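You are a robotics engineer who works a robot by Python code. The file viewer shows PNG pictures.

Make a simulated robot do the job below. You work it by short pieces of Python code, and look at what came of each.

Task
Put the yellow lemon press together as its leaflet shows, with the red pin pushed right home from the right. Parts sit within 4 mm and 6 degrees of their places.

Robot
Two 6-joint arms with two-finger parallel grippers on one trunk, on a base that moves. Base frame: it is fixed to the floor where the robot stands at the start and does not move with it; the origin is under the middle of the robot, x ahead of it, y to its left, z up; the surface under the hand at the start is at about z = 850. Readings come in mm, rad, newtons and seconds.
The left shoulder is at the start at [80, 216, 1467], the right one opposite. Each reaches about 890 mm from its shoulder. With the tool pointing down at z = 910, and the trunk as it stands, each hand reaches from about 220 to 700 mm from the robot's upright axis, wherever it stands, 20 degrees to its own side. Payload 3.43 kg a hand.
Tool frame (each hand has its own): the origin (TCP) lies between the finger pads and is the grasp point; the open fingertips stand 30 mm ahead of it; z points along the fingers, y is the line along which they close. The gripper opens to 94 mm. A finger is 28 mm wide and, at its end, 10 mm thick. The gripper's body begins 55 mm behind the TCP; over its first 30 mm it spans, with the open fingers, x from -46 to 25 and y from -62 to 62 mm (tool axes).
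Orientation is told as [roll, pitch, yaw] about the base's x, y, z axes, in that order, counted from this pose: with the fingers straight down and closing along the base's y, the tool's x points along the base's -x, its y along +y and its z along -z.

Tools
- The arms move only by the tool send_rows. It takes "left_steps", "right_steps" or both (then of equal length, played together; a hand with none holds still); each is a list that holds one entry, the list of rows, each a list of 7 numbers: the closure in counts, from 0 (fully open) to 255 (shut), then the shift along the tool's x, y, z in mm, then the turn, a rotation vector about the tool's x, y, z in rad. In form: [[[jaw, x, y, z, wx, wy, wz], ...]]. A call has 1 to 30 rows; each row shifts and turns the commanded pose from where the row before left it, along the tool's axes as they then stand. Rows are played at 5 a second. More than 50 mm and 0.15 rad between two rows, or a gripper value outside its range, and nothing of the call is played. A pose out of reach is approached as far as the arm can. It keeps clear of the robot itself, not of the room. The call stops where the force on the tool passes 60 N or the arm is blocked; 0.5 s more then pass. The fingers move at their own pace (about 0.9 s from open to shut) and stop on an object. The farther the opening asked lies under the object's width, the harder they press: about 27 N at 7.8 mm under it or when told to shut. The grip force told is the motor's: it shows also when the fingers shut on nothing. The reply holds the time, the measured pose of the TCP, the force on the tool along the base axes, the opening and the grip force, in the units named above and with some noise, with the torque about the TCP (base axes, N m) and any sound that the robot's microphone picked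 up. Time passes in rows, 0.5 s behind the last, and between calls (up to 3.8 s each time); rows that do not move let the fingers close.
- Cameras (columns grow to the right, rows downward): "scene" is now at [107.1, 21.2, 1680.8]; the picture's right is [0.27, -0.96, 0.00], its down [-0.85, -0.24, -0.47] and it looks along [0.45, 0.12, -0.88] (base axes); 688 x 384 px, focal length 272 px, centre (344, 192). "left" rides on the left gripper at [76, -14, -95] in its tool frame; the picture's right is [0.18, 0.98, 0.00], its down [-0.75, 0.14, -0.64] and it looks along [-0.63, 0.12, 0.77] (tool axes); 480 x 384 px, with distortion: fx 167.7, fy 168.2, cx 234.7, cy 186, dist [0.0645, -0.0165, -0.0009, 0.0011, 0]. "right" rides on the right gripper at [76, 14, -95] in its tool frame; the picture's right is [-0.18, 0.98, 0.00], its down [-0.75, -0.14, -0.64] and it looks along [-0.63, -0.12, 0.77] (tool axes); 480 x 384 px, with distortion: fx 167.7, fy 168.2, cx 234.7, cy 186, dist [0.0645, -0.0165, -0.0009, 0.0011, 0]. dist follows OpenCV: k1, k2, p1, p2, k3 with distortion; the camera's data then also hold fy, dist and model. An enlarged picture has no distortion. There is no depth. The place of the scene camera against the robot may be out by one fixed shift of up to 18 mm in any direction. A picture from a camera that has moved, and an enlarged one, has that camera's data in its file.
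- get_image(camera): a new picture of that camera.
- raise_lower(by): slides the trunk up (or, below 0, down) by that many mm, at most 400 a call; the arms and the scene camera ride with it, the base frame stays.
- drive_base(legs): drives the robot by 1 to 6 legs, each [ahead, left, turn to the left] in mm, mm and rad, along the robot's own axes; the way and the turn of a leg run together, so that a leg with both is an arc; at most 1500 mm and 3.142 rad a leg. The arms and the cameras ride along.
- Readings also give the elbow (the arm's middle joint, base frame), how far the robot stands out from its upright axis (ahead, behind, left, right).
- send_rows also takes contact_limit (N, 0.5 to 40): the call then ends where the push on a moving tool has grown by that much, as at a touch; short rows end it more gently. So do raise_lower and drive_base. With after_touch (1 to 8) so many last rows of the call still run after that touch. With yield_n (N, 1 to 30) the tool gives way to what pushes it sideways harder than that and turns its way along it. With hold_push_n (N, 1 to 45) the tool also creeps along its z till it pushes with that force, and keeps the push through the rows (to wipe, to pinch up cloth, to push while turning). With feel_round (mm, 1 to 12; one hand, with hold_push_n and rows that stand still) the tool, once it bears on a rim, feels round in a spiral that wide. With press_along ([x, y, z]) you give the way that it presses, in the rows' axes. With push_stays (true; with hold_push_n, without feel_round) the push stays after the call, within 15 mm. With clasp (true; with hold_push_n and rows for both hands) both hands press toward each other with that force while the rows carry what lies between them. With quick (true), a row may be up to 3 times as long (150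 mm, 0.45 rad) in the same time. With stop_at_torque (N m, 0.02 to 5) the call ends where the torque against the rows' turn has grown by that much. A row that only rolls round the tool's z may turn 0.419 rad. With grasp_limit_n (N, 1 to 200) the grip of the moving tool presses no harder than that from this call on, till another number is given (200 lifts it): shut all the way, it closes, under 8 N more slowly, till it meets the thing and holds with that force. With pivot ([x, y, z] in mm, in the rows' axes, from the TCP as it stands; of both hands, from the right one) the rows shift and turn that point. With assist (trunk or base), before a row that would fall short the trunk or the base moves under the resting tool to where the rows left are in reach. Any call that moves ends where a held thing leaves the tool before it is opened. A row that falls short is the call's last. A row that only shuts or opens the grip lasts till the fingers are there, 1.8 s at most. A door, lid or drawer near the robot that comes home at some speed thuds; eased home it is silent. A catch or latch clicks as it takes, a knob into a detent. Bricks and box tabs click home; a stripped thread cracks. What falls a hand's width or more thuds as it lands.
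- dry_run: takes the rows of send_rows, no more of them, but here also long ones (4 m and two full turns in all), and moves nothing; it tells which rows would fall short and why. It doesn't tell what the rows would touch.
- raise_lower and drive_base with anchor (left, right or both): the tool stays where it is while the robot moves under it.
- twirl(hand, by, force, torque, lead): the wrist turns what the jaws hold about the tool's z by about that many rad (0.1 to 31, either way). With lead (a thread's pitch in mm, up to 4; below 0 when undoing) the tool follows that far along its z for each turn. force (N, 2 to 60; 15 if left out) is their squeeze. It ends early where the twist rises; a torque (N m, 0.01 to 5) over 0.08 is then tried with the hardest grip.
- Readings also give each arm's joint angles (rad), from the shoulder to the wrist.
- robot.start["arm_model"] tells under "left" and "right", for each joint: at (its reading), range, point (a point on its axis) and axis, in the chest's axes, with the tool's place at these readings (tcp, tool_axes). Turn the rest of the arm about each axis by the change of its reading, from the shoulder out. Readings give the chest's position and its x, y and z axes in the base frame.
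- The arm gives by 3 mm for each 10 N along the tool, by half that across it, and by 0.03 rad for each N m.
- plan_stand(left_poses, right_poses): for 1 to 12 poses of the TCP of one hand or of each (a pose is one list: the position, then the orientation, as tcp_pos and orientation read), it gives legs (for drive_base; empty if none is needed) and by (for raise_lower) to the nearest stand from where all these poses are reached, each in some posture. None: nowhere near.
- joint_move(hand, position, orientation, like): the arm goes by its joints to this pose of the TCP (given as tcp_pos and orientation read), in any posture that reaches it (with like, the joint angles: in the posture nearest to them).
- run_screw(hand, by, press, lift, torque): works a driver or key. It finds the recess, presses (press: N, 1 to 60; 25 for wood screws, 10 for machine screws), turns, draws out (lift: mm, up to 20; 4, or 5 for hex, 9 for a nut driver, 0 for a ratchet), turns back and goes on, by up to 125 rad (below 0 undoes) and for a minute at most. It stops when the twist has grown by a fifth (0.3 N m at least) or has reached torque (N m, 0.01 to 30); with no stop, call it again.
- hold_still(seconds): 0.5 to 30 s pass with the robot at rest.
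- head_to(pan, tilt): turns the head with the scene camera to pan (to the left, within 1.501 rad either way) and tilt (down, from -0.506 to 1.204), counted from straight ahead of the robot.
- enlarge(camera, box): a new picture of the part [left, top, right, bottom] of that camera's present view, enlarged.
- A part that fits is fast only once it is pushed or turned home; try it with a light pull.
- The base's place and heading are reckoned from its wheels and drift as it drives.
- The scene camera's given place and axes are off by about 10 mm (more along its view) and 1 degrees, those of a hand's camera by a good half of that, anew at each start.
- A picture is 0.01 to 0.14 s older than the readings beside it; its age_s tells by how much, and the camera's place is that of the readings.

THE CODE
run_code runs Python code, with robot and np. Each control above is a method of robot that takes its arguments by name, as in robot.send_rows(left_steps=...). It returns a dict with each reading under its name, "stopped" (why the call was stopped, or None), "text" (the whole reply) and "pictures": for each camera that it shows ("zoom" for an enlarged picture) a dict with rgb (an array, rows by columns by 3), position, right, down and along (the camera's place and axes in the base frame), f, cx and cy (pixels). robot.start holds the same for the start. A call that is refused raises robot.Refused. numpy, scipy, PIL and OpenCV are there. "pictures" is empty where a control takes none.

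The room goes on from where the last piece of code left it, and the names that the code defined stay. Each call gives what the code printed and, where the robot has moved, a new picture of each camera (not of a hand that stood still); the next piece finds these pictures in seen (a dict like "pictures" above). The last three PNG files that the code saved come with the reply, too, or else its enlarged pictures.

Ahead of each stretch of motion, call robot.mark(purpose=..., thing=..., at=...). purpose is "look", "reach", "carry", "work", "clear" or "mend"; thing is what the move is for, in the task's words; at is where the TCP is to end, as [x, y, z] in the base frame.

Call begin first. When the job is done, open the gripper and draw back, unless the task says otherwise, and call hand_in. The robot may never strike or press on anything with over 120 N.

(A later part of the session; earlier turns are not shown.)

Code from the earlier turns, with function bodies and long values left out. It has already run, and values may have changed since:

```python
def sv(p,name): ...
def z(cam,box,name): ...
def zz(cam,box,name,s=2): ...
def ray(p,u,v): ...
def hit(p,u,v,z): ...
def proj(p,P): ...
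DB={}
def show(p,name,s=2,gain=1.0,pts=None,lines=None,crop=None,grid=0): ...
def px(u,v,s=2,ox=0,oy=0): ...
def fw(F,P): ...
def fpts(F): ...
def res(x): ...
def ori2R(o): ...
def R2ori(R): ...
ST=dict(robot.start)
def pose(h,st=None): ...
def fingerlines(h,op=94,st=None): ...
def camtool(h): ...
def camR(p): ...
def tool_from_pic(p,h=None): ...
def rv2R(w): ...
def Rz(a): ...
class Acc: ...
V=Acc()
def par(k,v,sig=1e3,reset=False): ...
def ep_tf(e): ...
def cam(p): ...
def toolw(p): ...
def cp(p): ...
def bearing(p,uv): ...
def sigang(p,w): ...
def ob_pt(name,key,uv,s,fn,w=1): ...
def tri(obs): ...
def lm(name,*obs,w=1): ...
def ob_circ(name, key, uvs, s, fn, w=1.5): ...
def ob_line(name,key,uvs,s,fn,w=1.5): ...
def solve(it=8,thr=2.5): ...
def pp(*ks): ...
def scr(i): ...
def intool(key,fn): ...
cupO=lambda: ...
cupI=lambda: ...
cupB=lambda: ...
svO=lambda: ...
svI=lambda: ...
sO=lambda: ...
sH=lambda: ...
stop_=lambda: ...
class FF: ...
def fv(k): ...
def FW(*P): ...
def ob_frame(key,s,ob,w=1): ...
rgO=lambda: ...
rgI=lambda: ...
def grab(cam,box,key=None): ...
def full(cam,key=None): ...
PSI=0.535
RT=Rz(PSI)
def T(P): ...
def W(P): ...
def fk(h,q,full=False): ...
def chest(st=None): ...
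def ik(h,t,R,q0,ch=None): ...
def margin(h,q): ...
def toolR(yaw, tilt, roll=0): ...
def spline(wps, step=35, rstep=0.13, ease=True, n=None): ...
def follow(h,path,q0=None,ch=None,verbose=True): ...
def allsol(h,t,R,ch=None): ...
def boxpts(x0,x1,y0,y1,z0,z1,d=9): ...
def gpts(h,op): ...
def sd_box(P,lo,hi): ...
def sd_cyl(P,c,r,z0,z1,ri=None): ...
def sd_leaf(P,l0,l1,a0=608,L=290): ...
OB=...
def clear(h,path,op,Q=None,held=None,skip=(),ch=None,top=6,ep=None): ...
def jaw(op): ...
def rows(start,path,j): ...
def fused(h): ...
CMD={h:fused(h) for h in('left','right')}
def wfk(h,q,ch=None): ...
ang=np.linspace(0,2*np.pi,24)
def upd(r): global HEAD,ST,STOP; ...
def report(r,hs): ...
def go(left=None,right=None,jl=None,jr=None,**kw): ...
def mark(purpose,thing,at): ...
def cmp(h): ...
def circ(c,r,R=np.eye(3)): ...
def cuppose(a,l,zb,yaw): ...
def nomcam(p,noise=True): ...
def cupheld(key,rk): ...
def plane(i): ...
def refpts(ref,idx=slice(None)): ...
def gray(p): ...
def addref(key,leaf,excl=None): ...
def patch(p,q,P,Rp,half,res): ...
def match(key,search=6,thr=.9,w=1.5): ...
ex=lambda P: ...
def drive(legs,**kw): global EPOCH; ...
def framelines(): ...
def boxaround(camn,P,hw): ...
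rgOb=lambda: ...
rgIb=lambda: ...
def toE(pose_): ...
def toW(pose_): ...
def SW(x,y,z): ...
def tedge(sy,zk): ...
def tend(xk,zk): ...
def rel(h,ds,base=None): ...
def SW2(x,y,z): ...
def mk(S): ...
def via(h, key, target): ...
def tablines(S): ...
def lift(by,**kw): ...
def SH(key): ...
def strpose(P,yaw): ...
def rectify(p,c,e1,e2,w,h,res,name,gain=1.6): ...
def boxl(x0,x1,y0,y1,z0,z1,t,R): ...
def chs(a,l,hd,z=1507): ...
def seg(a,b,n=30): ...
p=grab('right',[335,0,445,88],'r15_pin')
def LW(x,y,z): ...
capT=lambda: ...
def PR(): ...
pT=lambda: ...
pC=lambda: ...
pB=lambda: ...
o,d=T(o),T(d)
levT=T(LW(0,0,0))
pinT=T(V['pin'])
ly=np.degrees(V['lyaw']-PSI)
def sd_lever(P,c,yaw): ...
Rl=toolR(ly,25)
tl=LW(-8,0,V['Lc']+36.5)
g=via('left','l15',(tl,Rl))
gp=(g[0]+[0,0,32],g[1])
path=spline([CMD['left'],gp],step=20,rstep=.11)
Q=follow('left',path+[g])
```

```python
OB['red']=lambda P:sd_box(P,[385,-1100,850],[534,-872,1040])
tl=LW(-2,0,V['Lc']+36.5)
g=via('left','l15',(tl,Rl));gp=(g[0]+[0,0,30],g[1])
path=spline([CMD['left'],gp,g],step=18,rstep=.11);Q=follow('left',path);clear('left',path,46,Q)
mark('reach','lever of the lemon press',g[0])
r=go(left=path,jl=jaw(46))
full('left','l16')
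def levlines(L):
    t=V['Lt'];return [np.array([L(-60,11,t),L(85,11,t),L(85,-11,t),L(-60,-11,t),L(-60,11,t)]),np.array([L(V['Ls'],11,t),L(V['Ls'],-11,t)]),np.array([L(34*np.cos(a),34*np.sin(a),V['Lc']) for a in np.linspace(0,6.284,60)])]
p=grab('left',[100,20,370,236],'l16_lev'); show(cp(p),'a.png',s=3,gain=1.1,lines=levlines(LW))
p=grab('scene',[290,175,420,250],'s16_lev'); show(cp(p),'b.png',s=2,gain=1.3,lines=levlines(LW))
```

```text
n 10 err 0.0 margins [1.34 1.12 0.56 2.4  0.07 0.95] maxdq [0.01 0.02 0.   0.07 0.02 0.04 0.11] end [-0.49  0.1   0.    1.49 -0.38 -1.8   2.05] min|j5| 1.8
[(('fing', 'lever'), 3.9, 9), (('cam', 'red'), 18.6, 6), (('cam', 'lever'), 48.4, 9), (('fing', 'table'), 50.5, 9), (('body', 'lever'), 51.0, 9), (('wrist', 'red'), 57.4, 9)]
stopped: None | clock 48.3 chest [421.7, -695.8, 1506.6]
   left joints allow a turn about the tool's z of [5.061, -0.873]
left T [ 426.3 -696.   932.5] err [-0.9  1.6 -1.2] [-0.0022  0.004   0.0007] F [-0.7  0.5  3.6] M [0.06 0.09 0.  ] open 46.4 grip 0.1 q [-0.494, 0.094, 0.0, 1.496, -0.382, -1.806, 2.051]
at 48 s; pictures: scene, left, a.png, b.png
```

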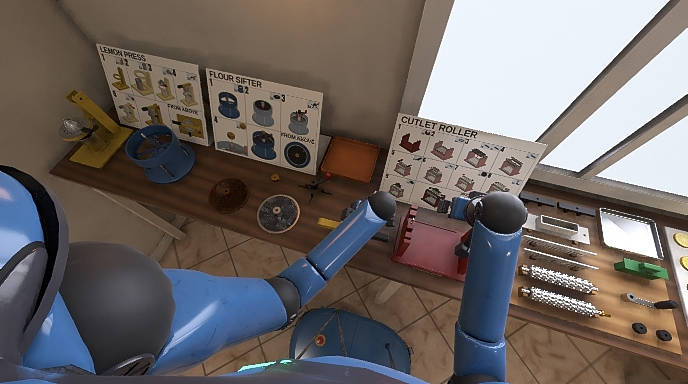

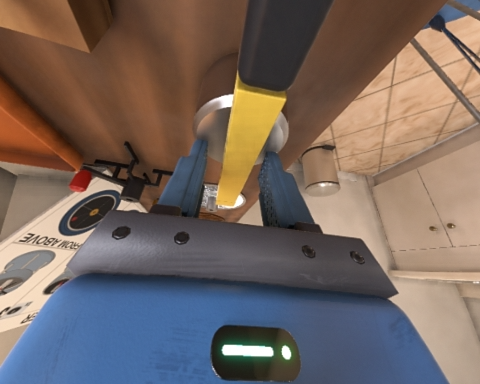

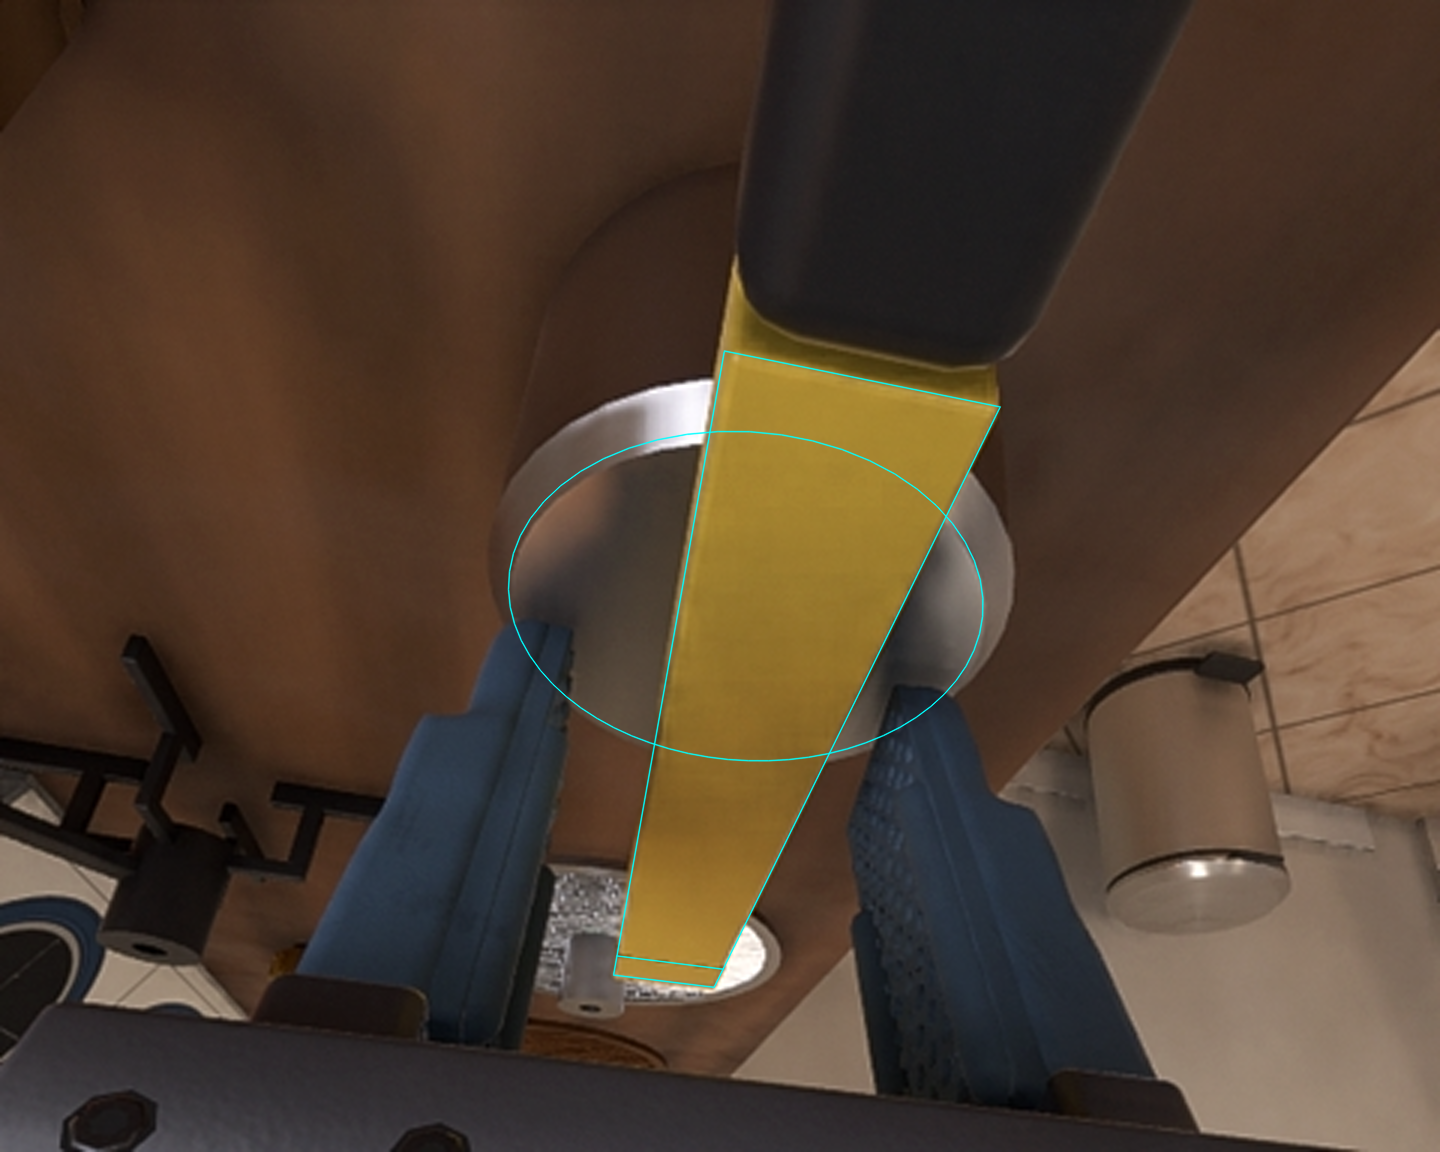

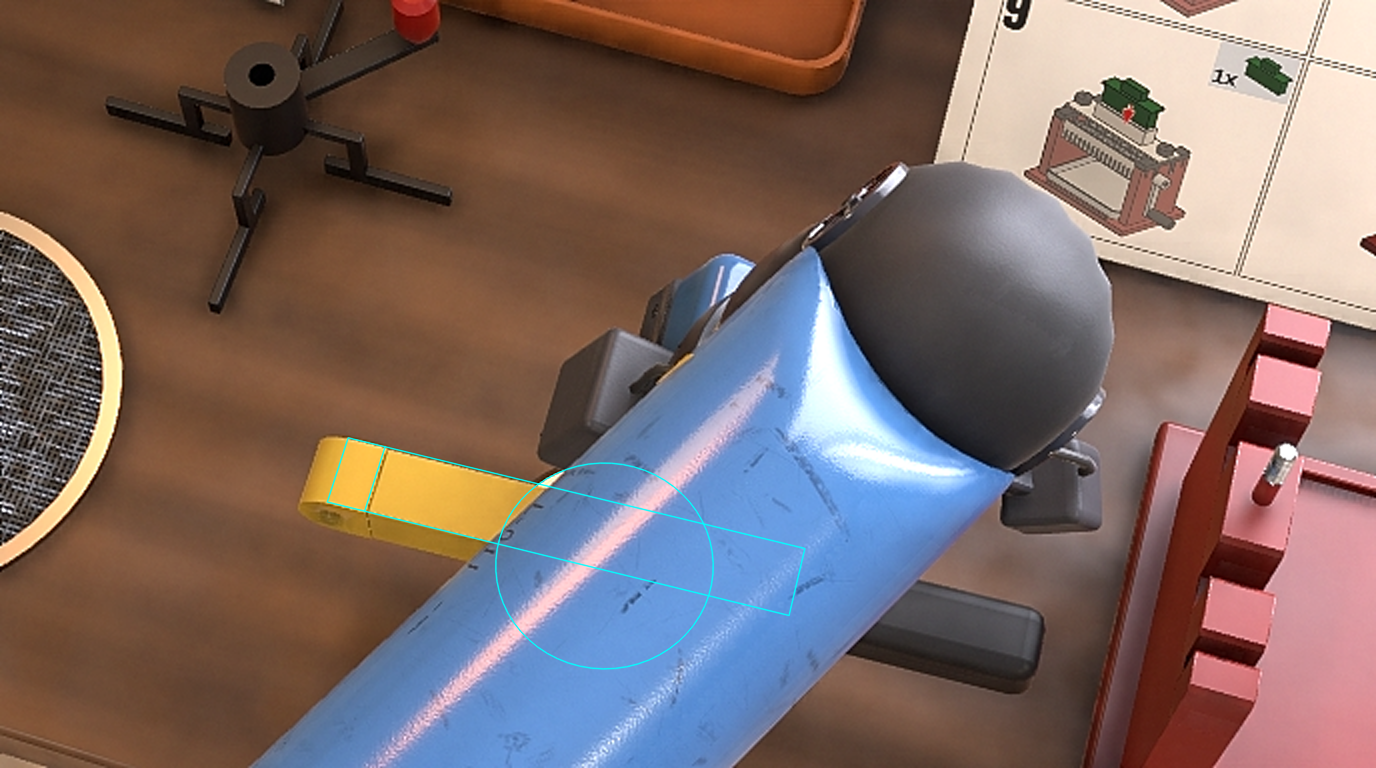

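```python
for key,s,L in(('l16_lev',3,dict(sR=(618,955),sL=(723,968),yR=(721,351),yL=(1000,408))),('s16_lev',2,dict(sR=(387,447),sL=(369,512)))):
    for n,uv in L.items(): ob_pt('lev'+n,key,uv,s,lambda n=n:LW(V['Ls'] if n[0]=='s' else -60,11 if n[1]=='L' else -11,V['Lt']),w=2)
ob_circ('capT','l16_lev',[(703,443),(600,470),(513,570)],3,capT)
lm('hub3',('l16_lev',(148,948),3),('s16_lev',(261,74),2));lm('hub2',('l16_lev',(590,1007),3));lm('bolt',('s16_lev',(1287,452),2),('r15_pin',(565,661),3))
solve();pp('Lt','Lc');print(T(V['bolt']))
tw_,Rw_=toolw(DB['l16']);print('tool in lever',(tw_-LW(0,0,0))@Rz(V['lyaw']))
path=rel('left',[[0,0,2],[0,0,2]])
r=go(left=path,jl=[jaw(36),255])
full('left','l17');p=grab('left',[150,70,330,214],'l17_lev'); show(cp(p),'a.png',s=3,gain=1.1)
```

```text
cost 137.9 iters 5 N 401
  big tip3@l0_f [0.7 2.9]
  big capT@l15_lev [ 0.1  0.4 -0.1 -3.4]
Lt [70.5] +- [1.4]
Lc [46.6] +- [1.4]
[ 458.54406406 -884.35128493 1031.85199855]
tool in lever [ 0.0053445  -0.64017431 81.74585025]
stopped: None | clock 49.4 chest [421.6, -695.9, 1506.6]
   left joints allow a turn about the tool's z of [5.061, -0.873]
left T [ 426.1 -696.9  934.9] err [-1.   0.7 -0.7] [-0.0043  0.0022  0.0009] F [-0.4  0.1  0.5] M [-0.11 -0.04  0.  ] open 21.8 grip 26.5 q [-0.494, 0.094, 0.0, 1.501, -0.38, -1.812, 2.051]
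at 49 s; pictures: scene, left, a.png
```

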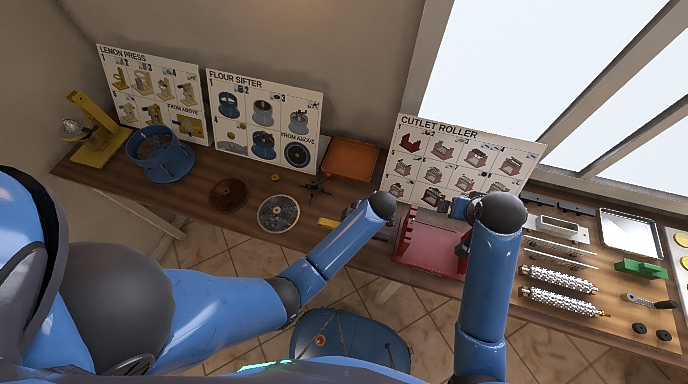

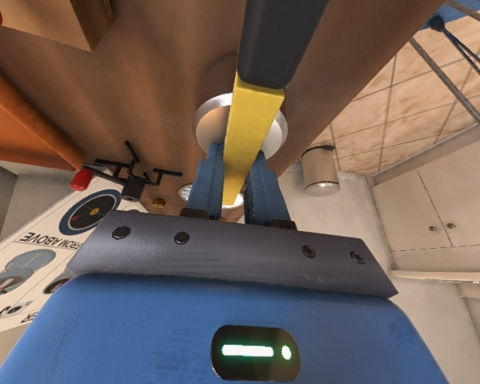

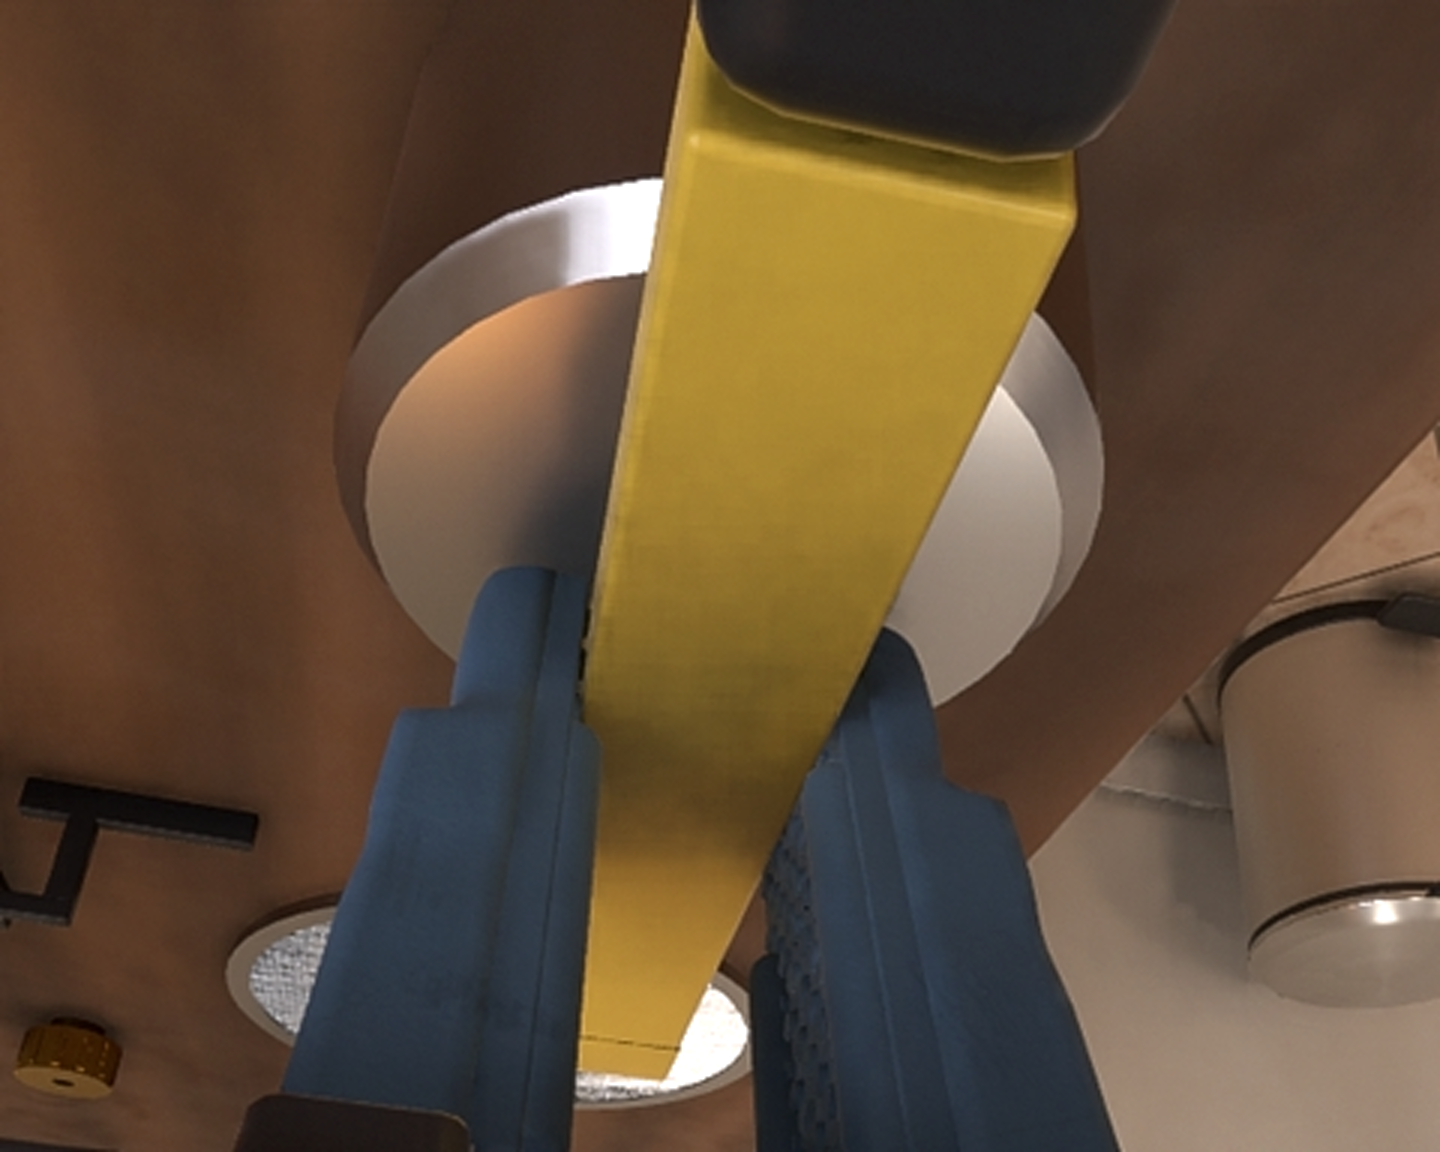

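```python
tw_,Rw_=toolw(DB['l17']);RL_t=toolR(0,25).T@RT
par('levt',Rw_.T@(LW(0,0,0)-tw_));par('levr',np.zeros(3),[.01,.03,.01])
def LH(key):
    def L(x,y,z):
        t,R=toolw(DB[key]);return t+R@(V['levt']+RL_t@rv2R(V['levr'])@np.array([x,y,z]))
    return L
def ob_lev(key,s,L,Lf,w=1.5):
    for n,uv in L.items(): ob_pt('lev'+n,key,uv,s,lambda n=n:Lf(V['Ls'] if n[0]=='s' else -60,11 if n[1]=='L' else -11,V['Lt']),w=w)
levP=np.vstack([boxpts(-135,96,-11,11,48,71)]+[np.c_[38*np.cos(ang),38*np.sin(ang),np.ones(24)*z_] for z_ in(0,22,45)])
levH=levP@RL_t.T+V['levt'];print(V['levt'])
OB.pop('lever')
PT=20;uP=np.array([np.sin(np.radians(PT)),0,np.cos(np.radians(PT))]);vP=np.array([uP[2],0,-uP[0]])
pinB_t=uP*34.5-6*vP
Rp_=toolR(0,PT);tp=V['pin']-[0,0,18.3]-Rp_@pinB_t
t0,R0l=toW(CMD['left'])
pl=[toE(p) for p in spline([(t0,R0l),(t0+W([0,8,40]),toolR(88,25)),(W([452,-630,1060]),toolR(42,25)),(W([493,-566,1130]),toolR(-11.5,25))],step=22,rstep=.125)]
tr0,Rr0=toW(CMD['right'])
pr=[toE(p) for p in spline([(tr0,Rr0),(W([505,-870,1098]),toolR(0,23)),(W([528,-782,1050]),toolR(0,21)),(tp+[0,0,40],Rp_)],step=24)]
n=len(pl)+5;pl2=pl+[pl[-1]]*(n-len(pl));pr2=[CMD['right']]*(n-len(pr))+pr
jr=[0]*(n-len(pr))+list(np.linspace(20,jaw(46),5))+[jaw(46)]*(len(pr)-5)
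Ql=follow('left',pl2);clear('left',pl2,22,Ql,levH,skip=('table',));Qr=follow('right',pr2);clear('right',pr2,70,Qr)
from scipy.spatial import cKDTree
def mutual(pl,pr,Ql,Qr,hl=None,hr=None,ch=None):
    c,C=ch or chest();out=[]
    for i in range(len(pl)):
        S=[]
        for h,(t,R),q,he in(('left',pl[i],Ql[i],hl),('right',pr[i],Qr[i],hr)):
            G=np.vstack(list(gpts(h,46).values())+([he] if he is not None else []))@R.T+t
            P=fk(h,q,True)[2]@C.T+c;A=np.vstack([np.linspace(P[2],P[4],12),np.array([[0,0,-160],[0,0,-180]])@R.T+t]);S.append((G,A))
        d=lambda a,b:cKDTree(a).query(b)[0].min()
        out.append(round(min(d(S[0][0],S[1][0]),d(S[0][0],S[1][1])-48,d(S[0][1],S[1][0])-48,d(S[0][1],S[1][1])-96)))
    print('mutual',out)
mutual(pl2,pr2,Ql,Qr,levH)
print(robot.dry_run(left_steps=[rows(CMD['left'],pl2,255)],right_steps=[rows(CMD['right'],pr2,jr)])['text'])
```

```text
[34.29706916 -0.06649112 76.08206691]
n 23 err 0.0 margins [1.37 1.07 0.36 2.4  0.09 0.98] maxdq [0.06 0.03 0.   0.09 0.08 0.05 0.16] end [ 0.17  0.06  0.    2.18  0.16 -1.83 -0.31] min|j5| 1.71
[(('cam', 'red'), 20.1, 0), (('held', 'red'), 33.0, 0), (('held', 'block'), 56.7, 0), (('wrist', 'red'), 63.9, 0), (('held', 'agit'), 71.3, 9), (('fore', 'red'), 74.3, 0)]
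n 23 err 0.0 margins [1.24 1.11 0.37 2.65 0.25 2.36] maxdq [0.07 0.04 0.   0.09 0.03 0.07 0.06] end [-0.63  0.32  0.    1.37 -0.21 -1.41  0.64] min|j5| 1.41
[(('fing', 'red'), 11.2, 16), (('fing', 'pin'), 34.3, 22), (('body', 'red'), 45.1, 20), (('fing', 'block'), 62.0, 22), (('fing', 'leaf3'), 88.1, 22), (('fore', 'red'), 92.7, 22)]
mutual [91, 95, 102, 113, 122, 132, 146, 163, 182, 192, 187, 181, 173, 164, 155, 142, 128, 114, 99, 94, 92, 90, 90]
every row is in reach
at 49 s; pictures: scene
```

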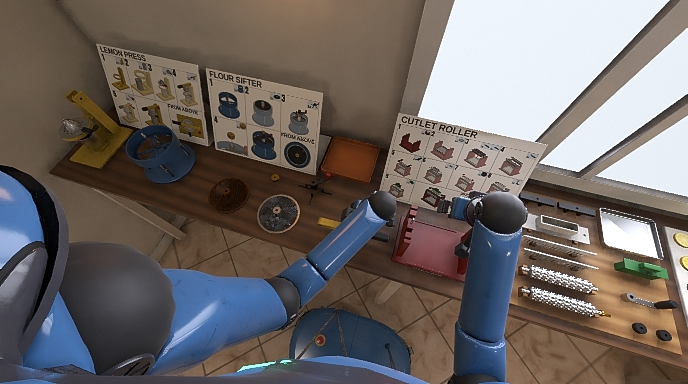

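```python
n=len(pl)+2;pl2=pl+[pl[-1]]*(n-len(pl));pr2=[CMD['right']]*(n-len(pr))+pr
jr=[0]*(n-len(pr))+list(np.linspace(20,jaw(46),5))+[jaw(46)]*(len(pr)-5)
Ql=follow('left',pl2,verbose=False);Qr=follow('right',pr2,verbose=False);mutual(pl2,pr2,Ql,Qr,levH)
t=robot.dry_run(left_steps=[rows(CMD['left'],pl2,255)],right_steps=[rows(CMD['right'],pr2,jr)])['text'];print(t)
if 'every row' in t:
    mark('carry','lever of the lemon press',pl[-1][0])
    r=go(left=pl2,jl=255,right=pr2,jr=jr)
    full('left','l18');full('right','r18');grab('right',[0,100,290,300],'r18_a');match('r18_a');solve()
    p=grab('left',[150,70,330,214],'l18_lev'); show(cp(p),'a.png',s=3,gain=1.1,lines=levlines(LH('l18')))
    p=grab('right',[170,70,310,182],'r18_pin'); show(cp(p),'b.png',s=3,gain=1.3,lines=[circ(*pT()),circ(*pB())],pts=[V[k] for k in('bFL','bBL','bFR','bBR')])
```

```text
mutual [91, 95, 102, 113, 122, 132, 136, 134, 136, 127, 121, 115, 106, 100, 96, 91, 91, 92, 90, 90]
every row is in reach
stopped: None | clock 54.6 chest [421.7, -696.1, 1507.0]
   left joints allow a turn about the tool's z of [2.618, -3.316]
   right joints allow a turn about the tool's z of [2.269, -3.491]
left T [ 496.3 -556.6 1129.3] err [-0.4  1.2 -0.8] [-0.0043 -0.0019  0.0024] F [ 0.  -0.9 -3.7] M [ 0.01 -0.05 -0.03] open 21.8 grip 27.2 q [0.182, 0.056, 0.0, 2.185, 0.169, -1.829, -0.311]
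right T [ 537.5 -755.2  982.4] err [ 0.8 -0.   0.9] [-0.0078  0.0034  0.0017] F [-0.5 -1.2  0.3] M [ 0.06 -0.01  0.  ] open 45.8 grip 0.0 q [-0.628, 0.323, 0.0, 1.365, -0.211, -1.41, 0.637]
r18_a matched 28 [-2.6  0.3]
cost 142.0 iters 5 N 419
  big tip3@l0_f [0.7 2.9]
  big capT@l15_lev [ 0.   0.4 -0.1 -3.4]
at 55 s; pictures: scene, right, left, a.png, b.png
```

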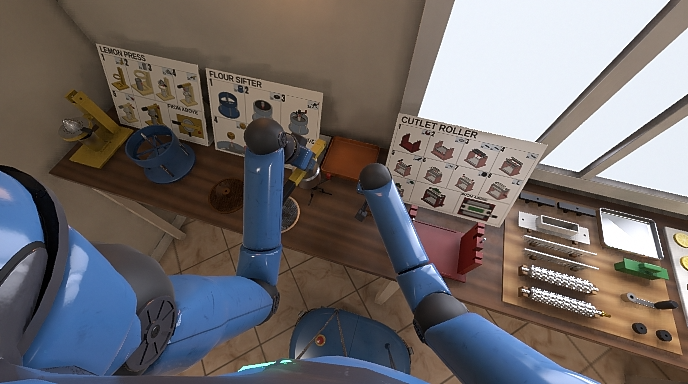

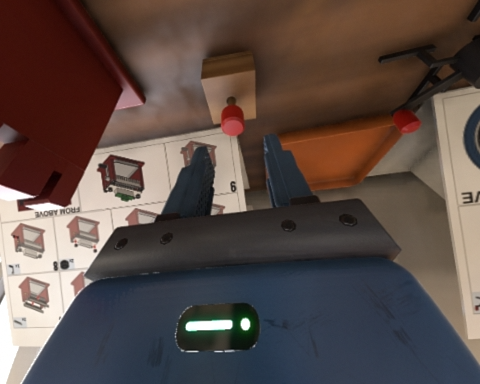

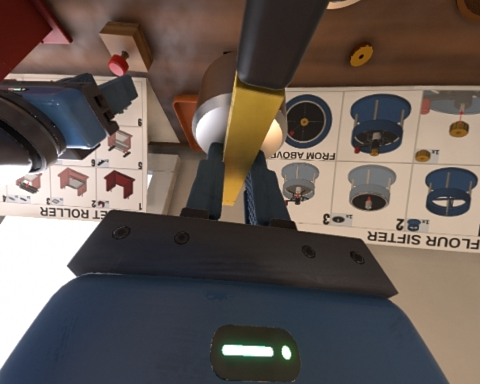

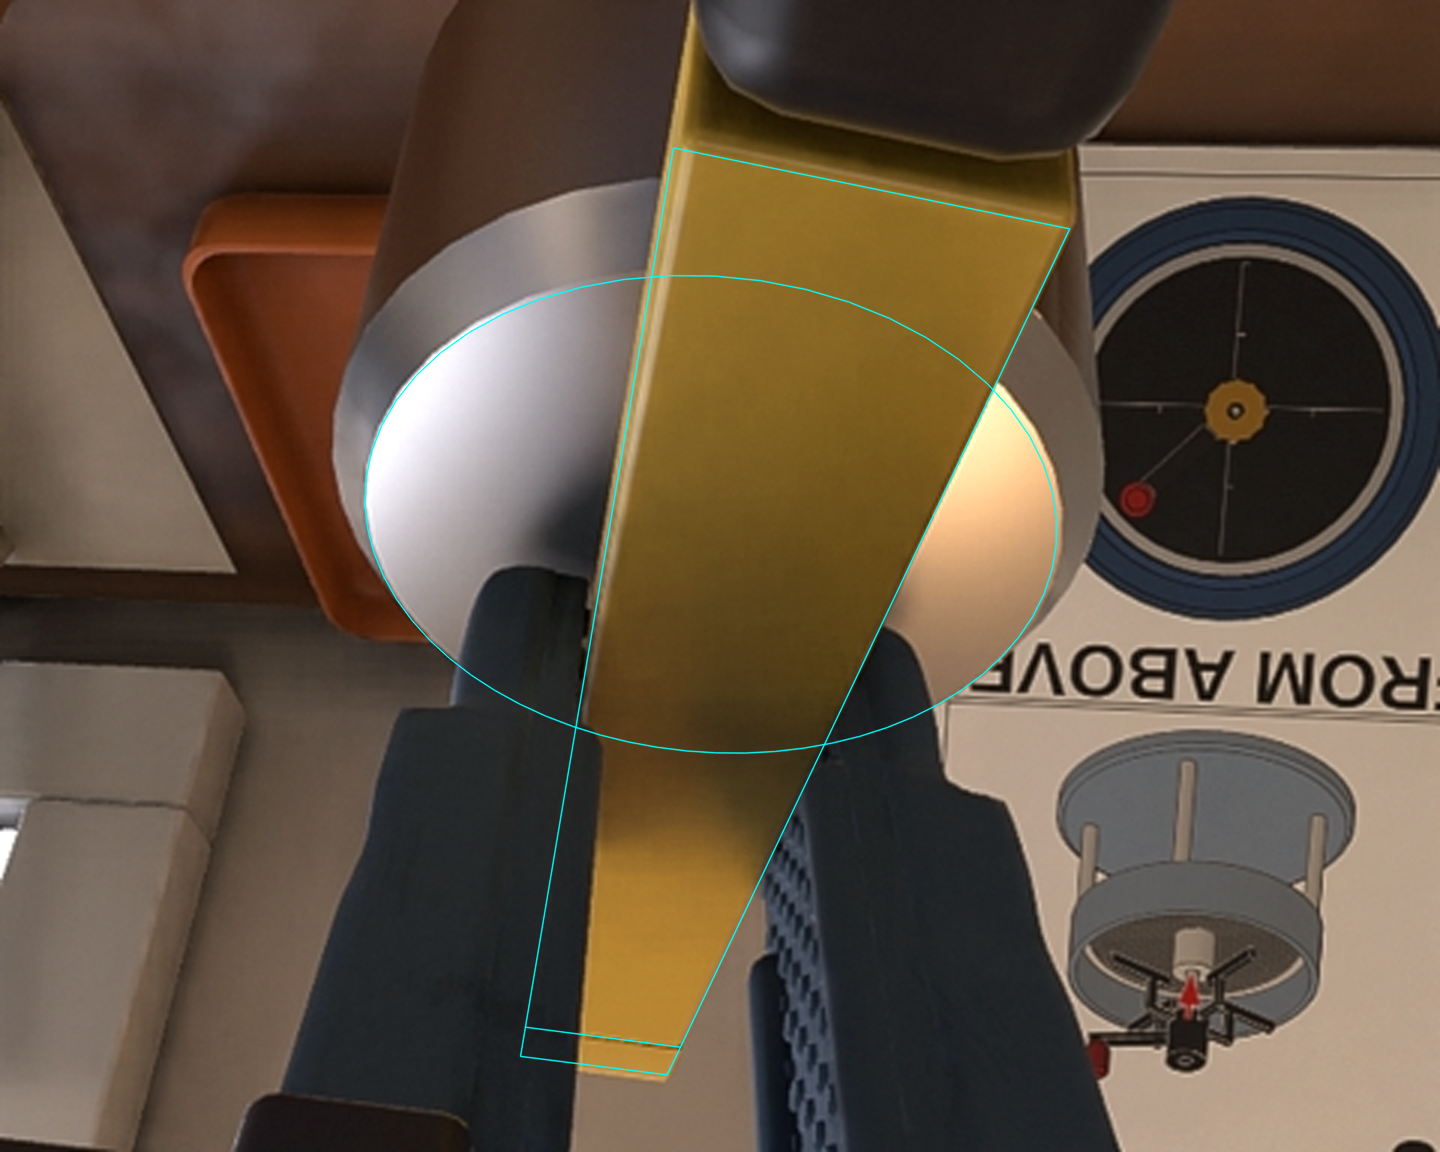

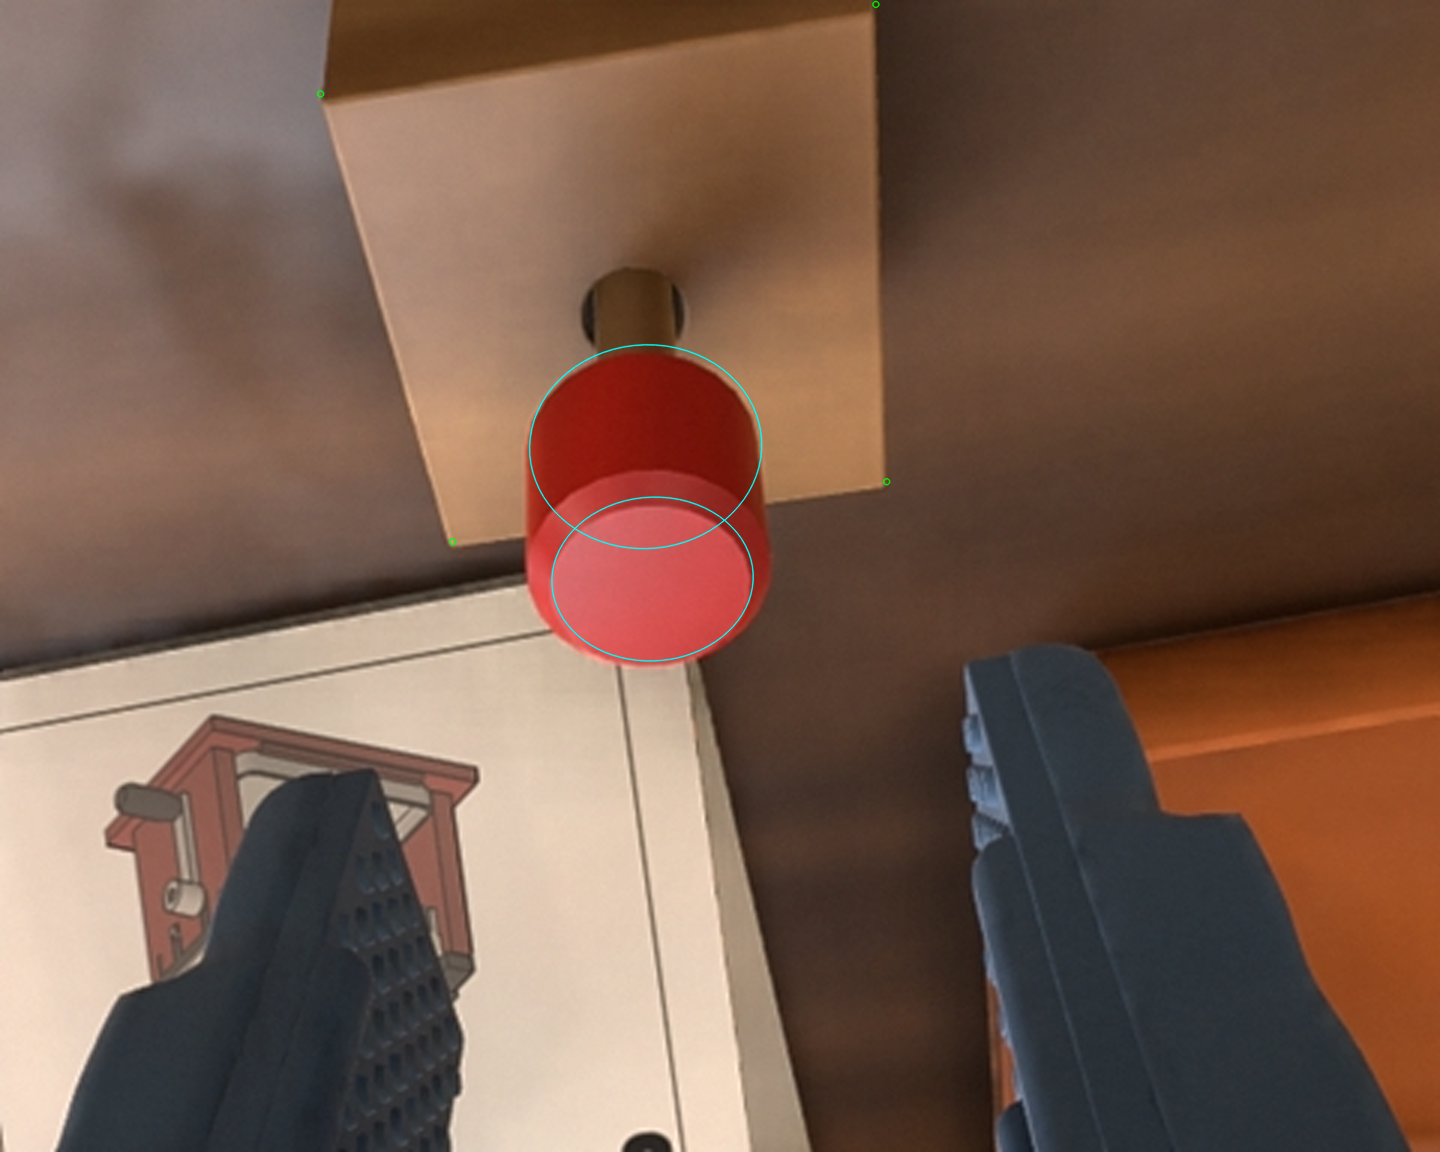

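```python
lm('bFL',('r18_pin',(874,12),3));lm('bFR',('r18_pin',(322,102),3));lm('bBR',('r18_pin',(451,548),3));lm('bBL',('r18_pin',(885,486),3))
ob_circ('pT','r18_pin',[(552,590),(650,506),(751,585)],3,pT);ob_circ('pC','r18_pin',[(527,570),(771,565),(650,470)],3,pC);ob_circ('pB','r18_pin',[(645,351)],3,pB)
grab('left',[280,70,480,250],'l18_a');match('l18_a')
solve();print(T(V['pin']),T(PR()[:,2]))
tp=V['pin']-[0,0,18.3]-Rp_@pinB_t
g=via('right','r18',(tp,Rp_));print(T(g[0]-CMD['right'][0]))
path=spline([CMD['right'],g],step=11)
mark('reach','red pin',g[0])
r=go(right=path,jr=np.linspace(jaw(44),jaw(36),len(path)))
full('right','r19');grab('right',[0,100,290,300],'r19_a');match('r19_a');solve()
p=grab('right',[170,90,310,202],'r19_pin'); show(cp(p),'b.png',s=3,gain=1.3,lines=[circ(*pT()),circ(*pB())],pts=[V[k] for k in('bFL','bBL','bFR','bBR')])
tw_,Rw_=toolw(DB['r19']);b=Rw_.T@(V['pin']-[0,0,18.3]-tw_);print('head face in tool',b,'u',b@uP,'v',b@vP)
p=grab('left',[70,20,170,100],'l19_pin'); show(cp(p),'a.png',s=2,gain=1.3)
```

```text
l18_a matched 49 [-1.2 -0. ]
cost 144.0 iters 5 N 425
  big tip3@l0_f [0.7 2.9]
  big capT@l15_lev [ 0.1  0.4 -0.1 -3.4]
[ 540.08033422 -763.01255833  925.61977875] [-0.0043881  -0.00090506  0.99998996]
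[  0.21452483  -1.79655313 -40.61477795]
stopped: None | clock 56.1 chest [421.6, -696.2, 1507.0]
   right joints allow a turn about the tool's z of [2.269, -3.665]
right T [ 536.6 -755.9  941.7] err [-0.2  1.   0.8] [-0.005  -0.0032  0.0029] F [ 1.  -0.4 -0.3] M [-0.02 -0.05  0.01] open 35.7 grip 0.1 q [-0.625, 0.319, 0.0, 1.241, -0.216, -1.272, 0.667]
r19_a matched 10 [0.4 0.2]
cost 151.6 iters 2 N 431
  big tip3@l0_f [0.8 2.7]
  big capT@l15_lev [-0.   0.6 -0.3 -3.1]
head face in tool [ 5.14662794  0.26737745 34.40682196] u 34.0920871282186 v -6.931577882893644
at 56 s; pictures: scene, right, b.png, a.png
```

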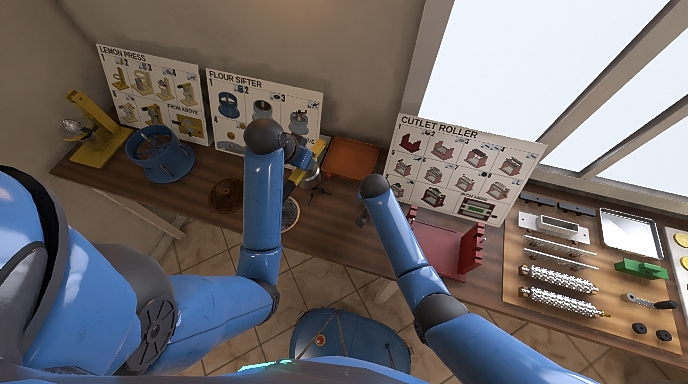

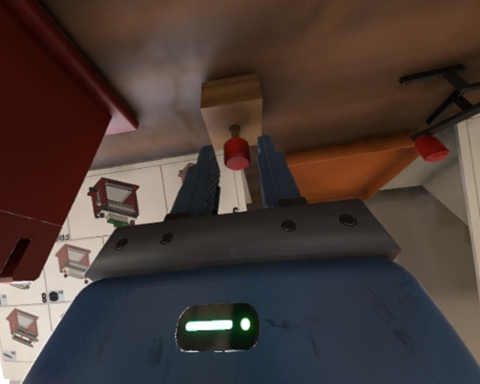

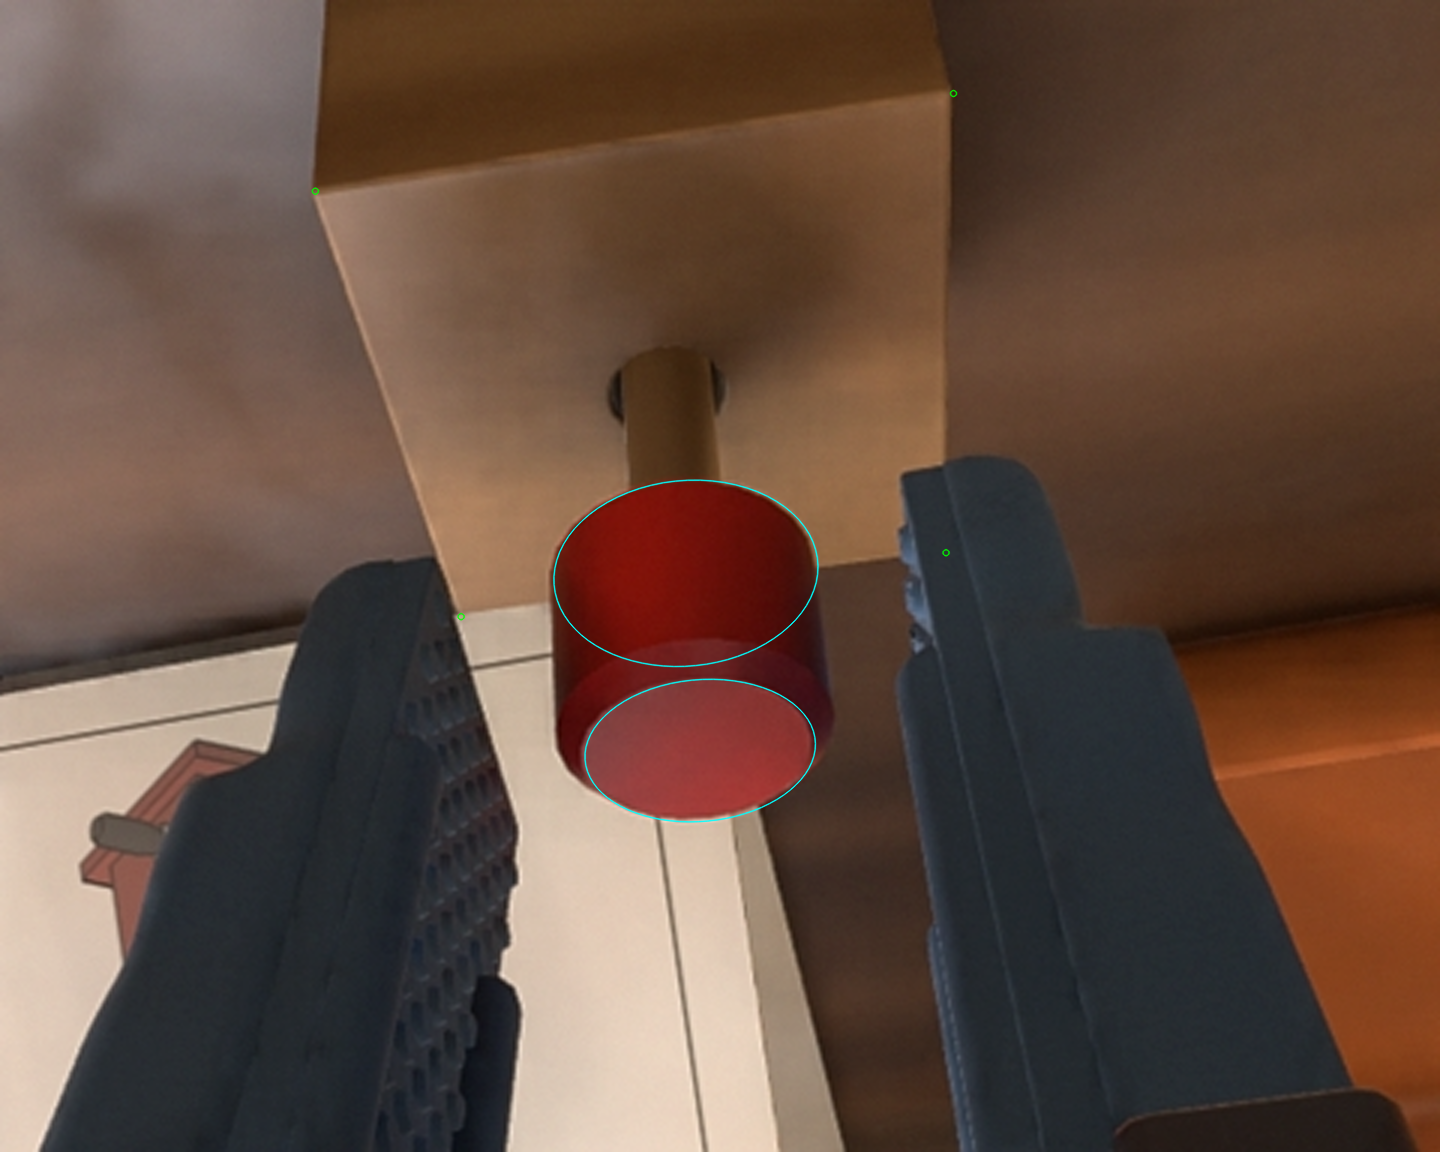

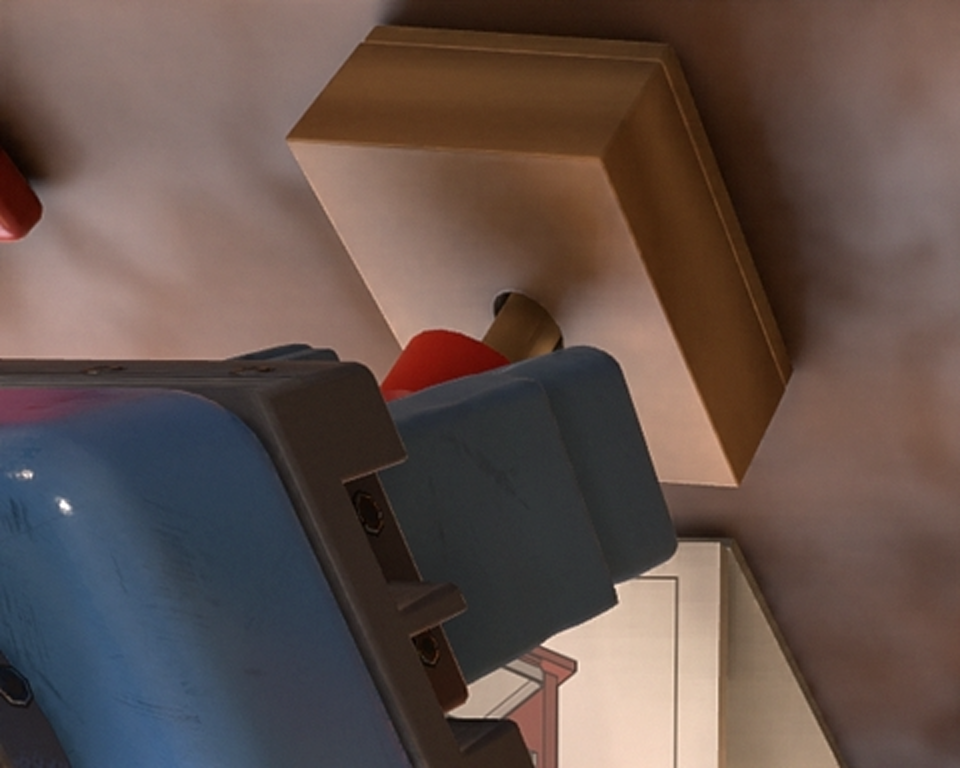

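```python
r=go(right=[CMD['right']],jr=255)
full('right','r20');p=grab('right',[170,90,310,202],'r20_pin'); show(cp(p),'b.png',s=3,gain=1.3)
OB.pop('pin',None)
pinH=np.vstack([pinB_t+uP*u_+np.outer(np.cos(ang),vP)*r_+np.outer(np.sin(ang),[0,1,0])*r_ for u_,r_ in((-18,11),(0,11),(15,4),(30,4),(45,4),(53,2))])
tr0,Rr0=toW(CMD['right']);w1=(tr0+[0,0,40],Rr0)
Rfin=toolR(-101.5,-(90-PT));tfin=W([556,-742,1090])
q1,_=ik('right',*toE(w1),ST['right_joint angles']);q2,_=ik('right',*toE((tfin,Rfin)),[-.2,.2,0,1.5,1.2,-1.2,1.7]);print(q1.round(2),q2.round(2))
mid=[toW(wfk('right',q1+(q2-q1)*s)) for s in(.1,.4,.72)]
for m_ in mid: print(T(m_[0]).round())
wps=[(tr0,Rr0),(tr0+[0,0,20],Rr0),w1,(tr0+W([1,0,66]),mid[0][1]),(W([542,-760,1052]),mid[1][1]),(W([551,-752,1078]),mid[2][1]),(tfin,Rfin)]
pr=rel('right',[[0,0,z_] for z_ in(5,15,27,40)])+[toE(p) for p in spline(wps[2:],step=18,rstep=.13,ease=False)]
Qr=follow('right',pr);clear('right',pr[3:],22,Qr[3:],pinH)
mutual([CMD['left']]*len(pr),pr,[np.array(ST['left_joint angles'])]*len(pr),Qr,levH,pinH)
print(robot.dry_run(right_steps=[rows(CMD['right'],pr,255)])['text'])
```

```text
stopped: None | clock 57.1 chest [421.7, -696.2, 1507.0]
   left_mean force [-0.08, 0.05, -3.99]
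   right_mean force [0.12, -0.14, -0.2]
   right joints allow a turn about the tool's z of [2.269, -3.665]
right T [ 537.7 -755.5  942.2] err [0.9 1.4 1.3] [-0.0055 -0.0023  0.0009] F [ 0.8 -1.   1. ] M [0. 0. 0.] open 20.7 grip 26.9 q [-0.625, 0.319, 0.0, 1.241, -0.216, -1.274, 0.667]
[-0.62  0.31  0.    1.38 -0.2  -1.4   0.64] [-0.24  0.25  0.    1.43  1.15 -1.19  1.84]
[ 531. -758.  977.]
[ 527. -739.  987.]
[ 537. -729. 1032.]
n 22 err 0.0001 margins [1.25 1.4  1.01 1.71 0.49 1.17] maxdq [0.03 0.01 0.   0.06 0.08 0.05 0.08] end [-0.24  0.25  0.    1.43  1.15 -1.19  1.84] min|j5| 1.19
[(('held', 'block'), 6.4, 0), (('body', 'red'), 31.2, 8), (('held', 'table'), 43.4, 0), (('wrist', 'red'), 56.7, 18), (('fing', 'block'), 60.7, 0), (('held', 'leaf3'), 68.8, 0)]
mutual [102, 99, 96, 94, 100, 103, 108, 110, 107, 101, 97, 95, 95, 97, 93, 87, 83, 81, 79, 72, 67, 62]
every row is in reach
at 57 s; pictures: scene, right, b.png
```

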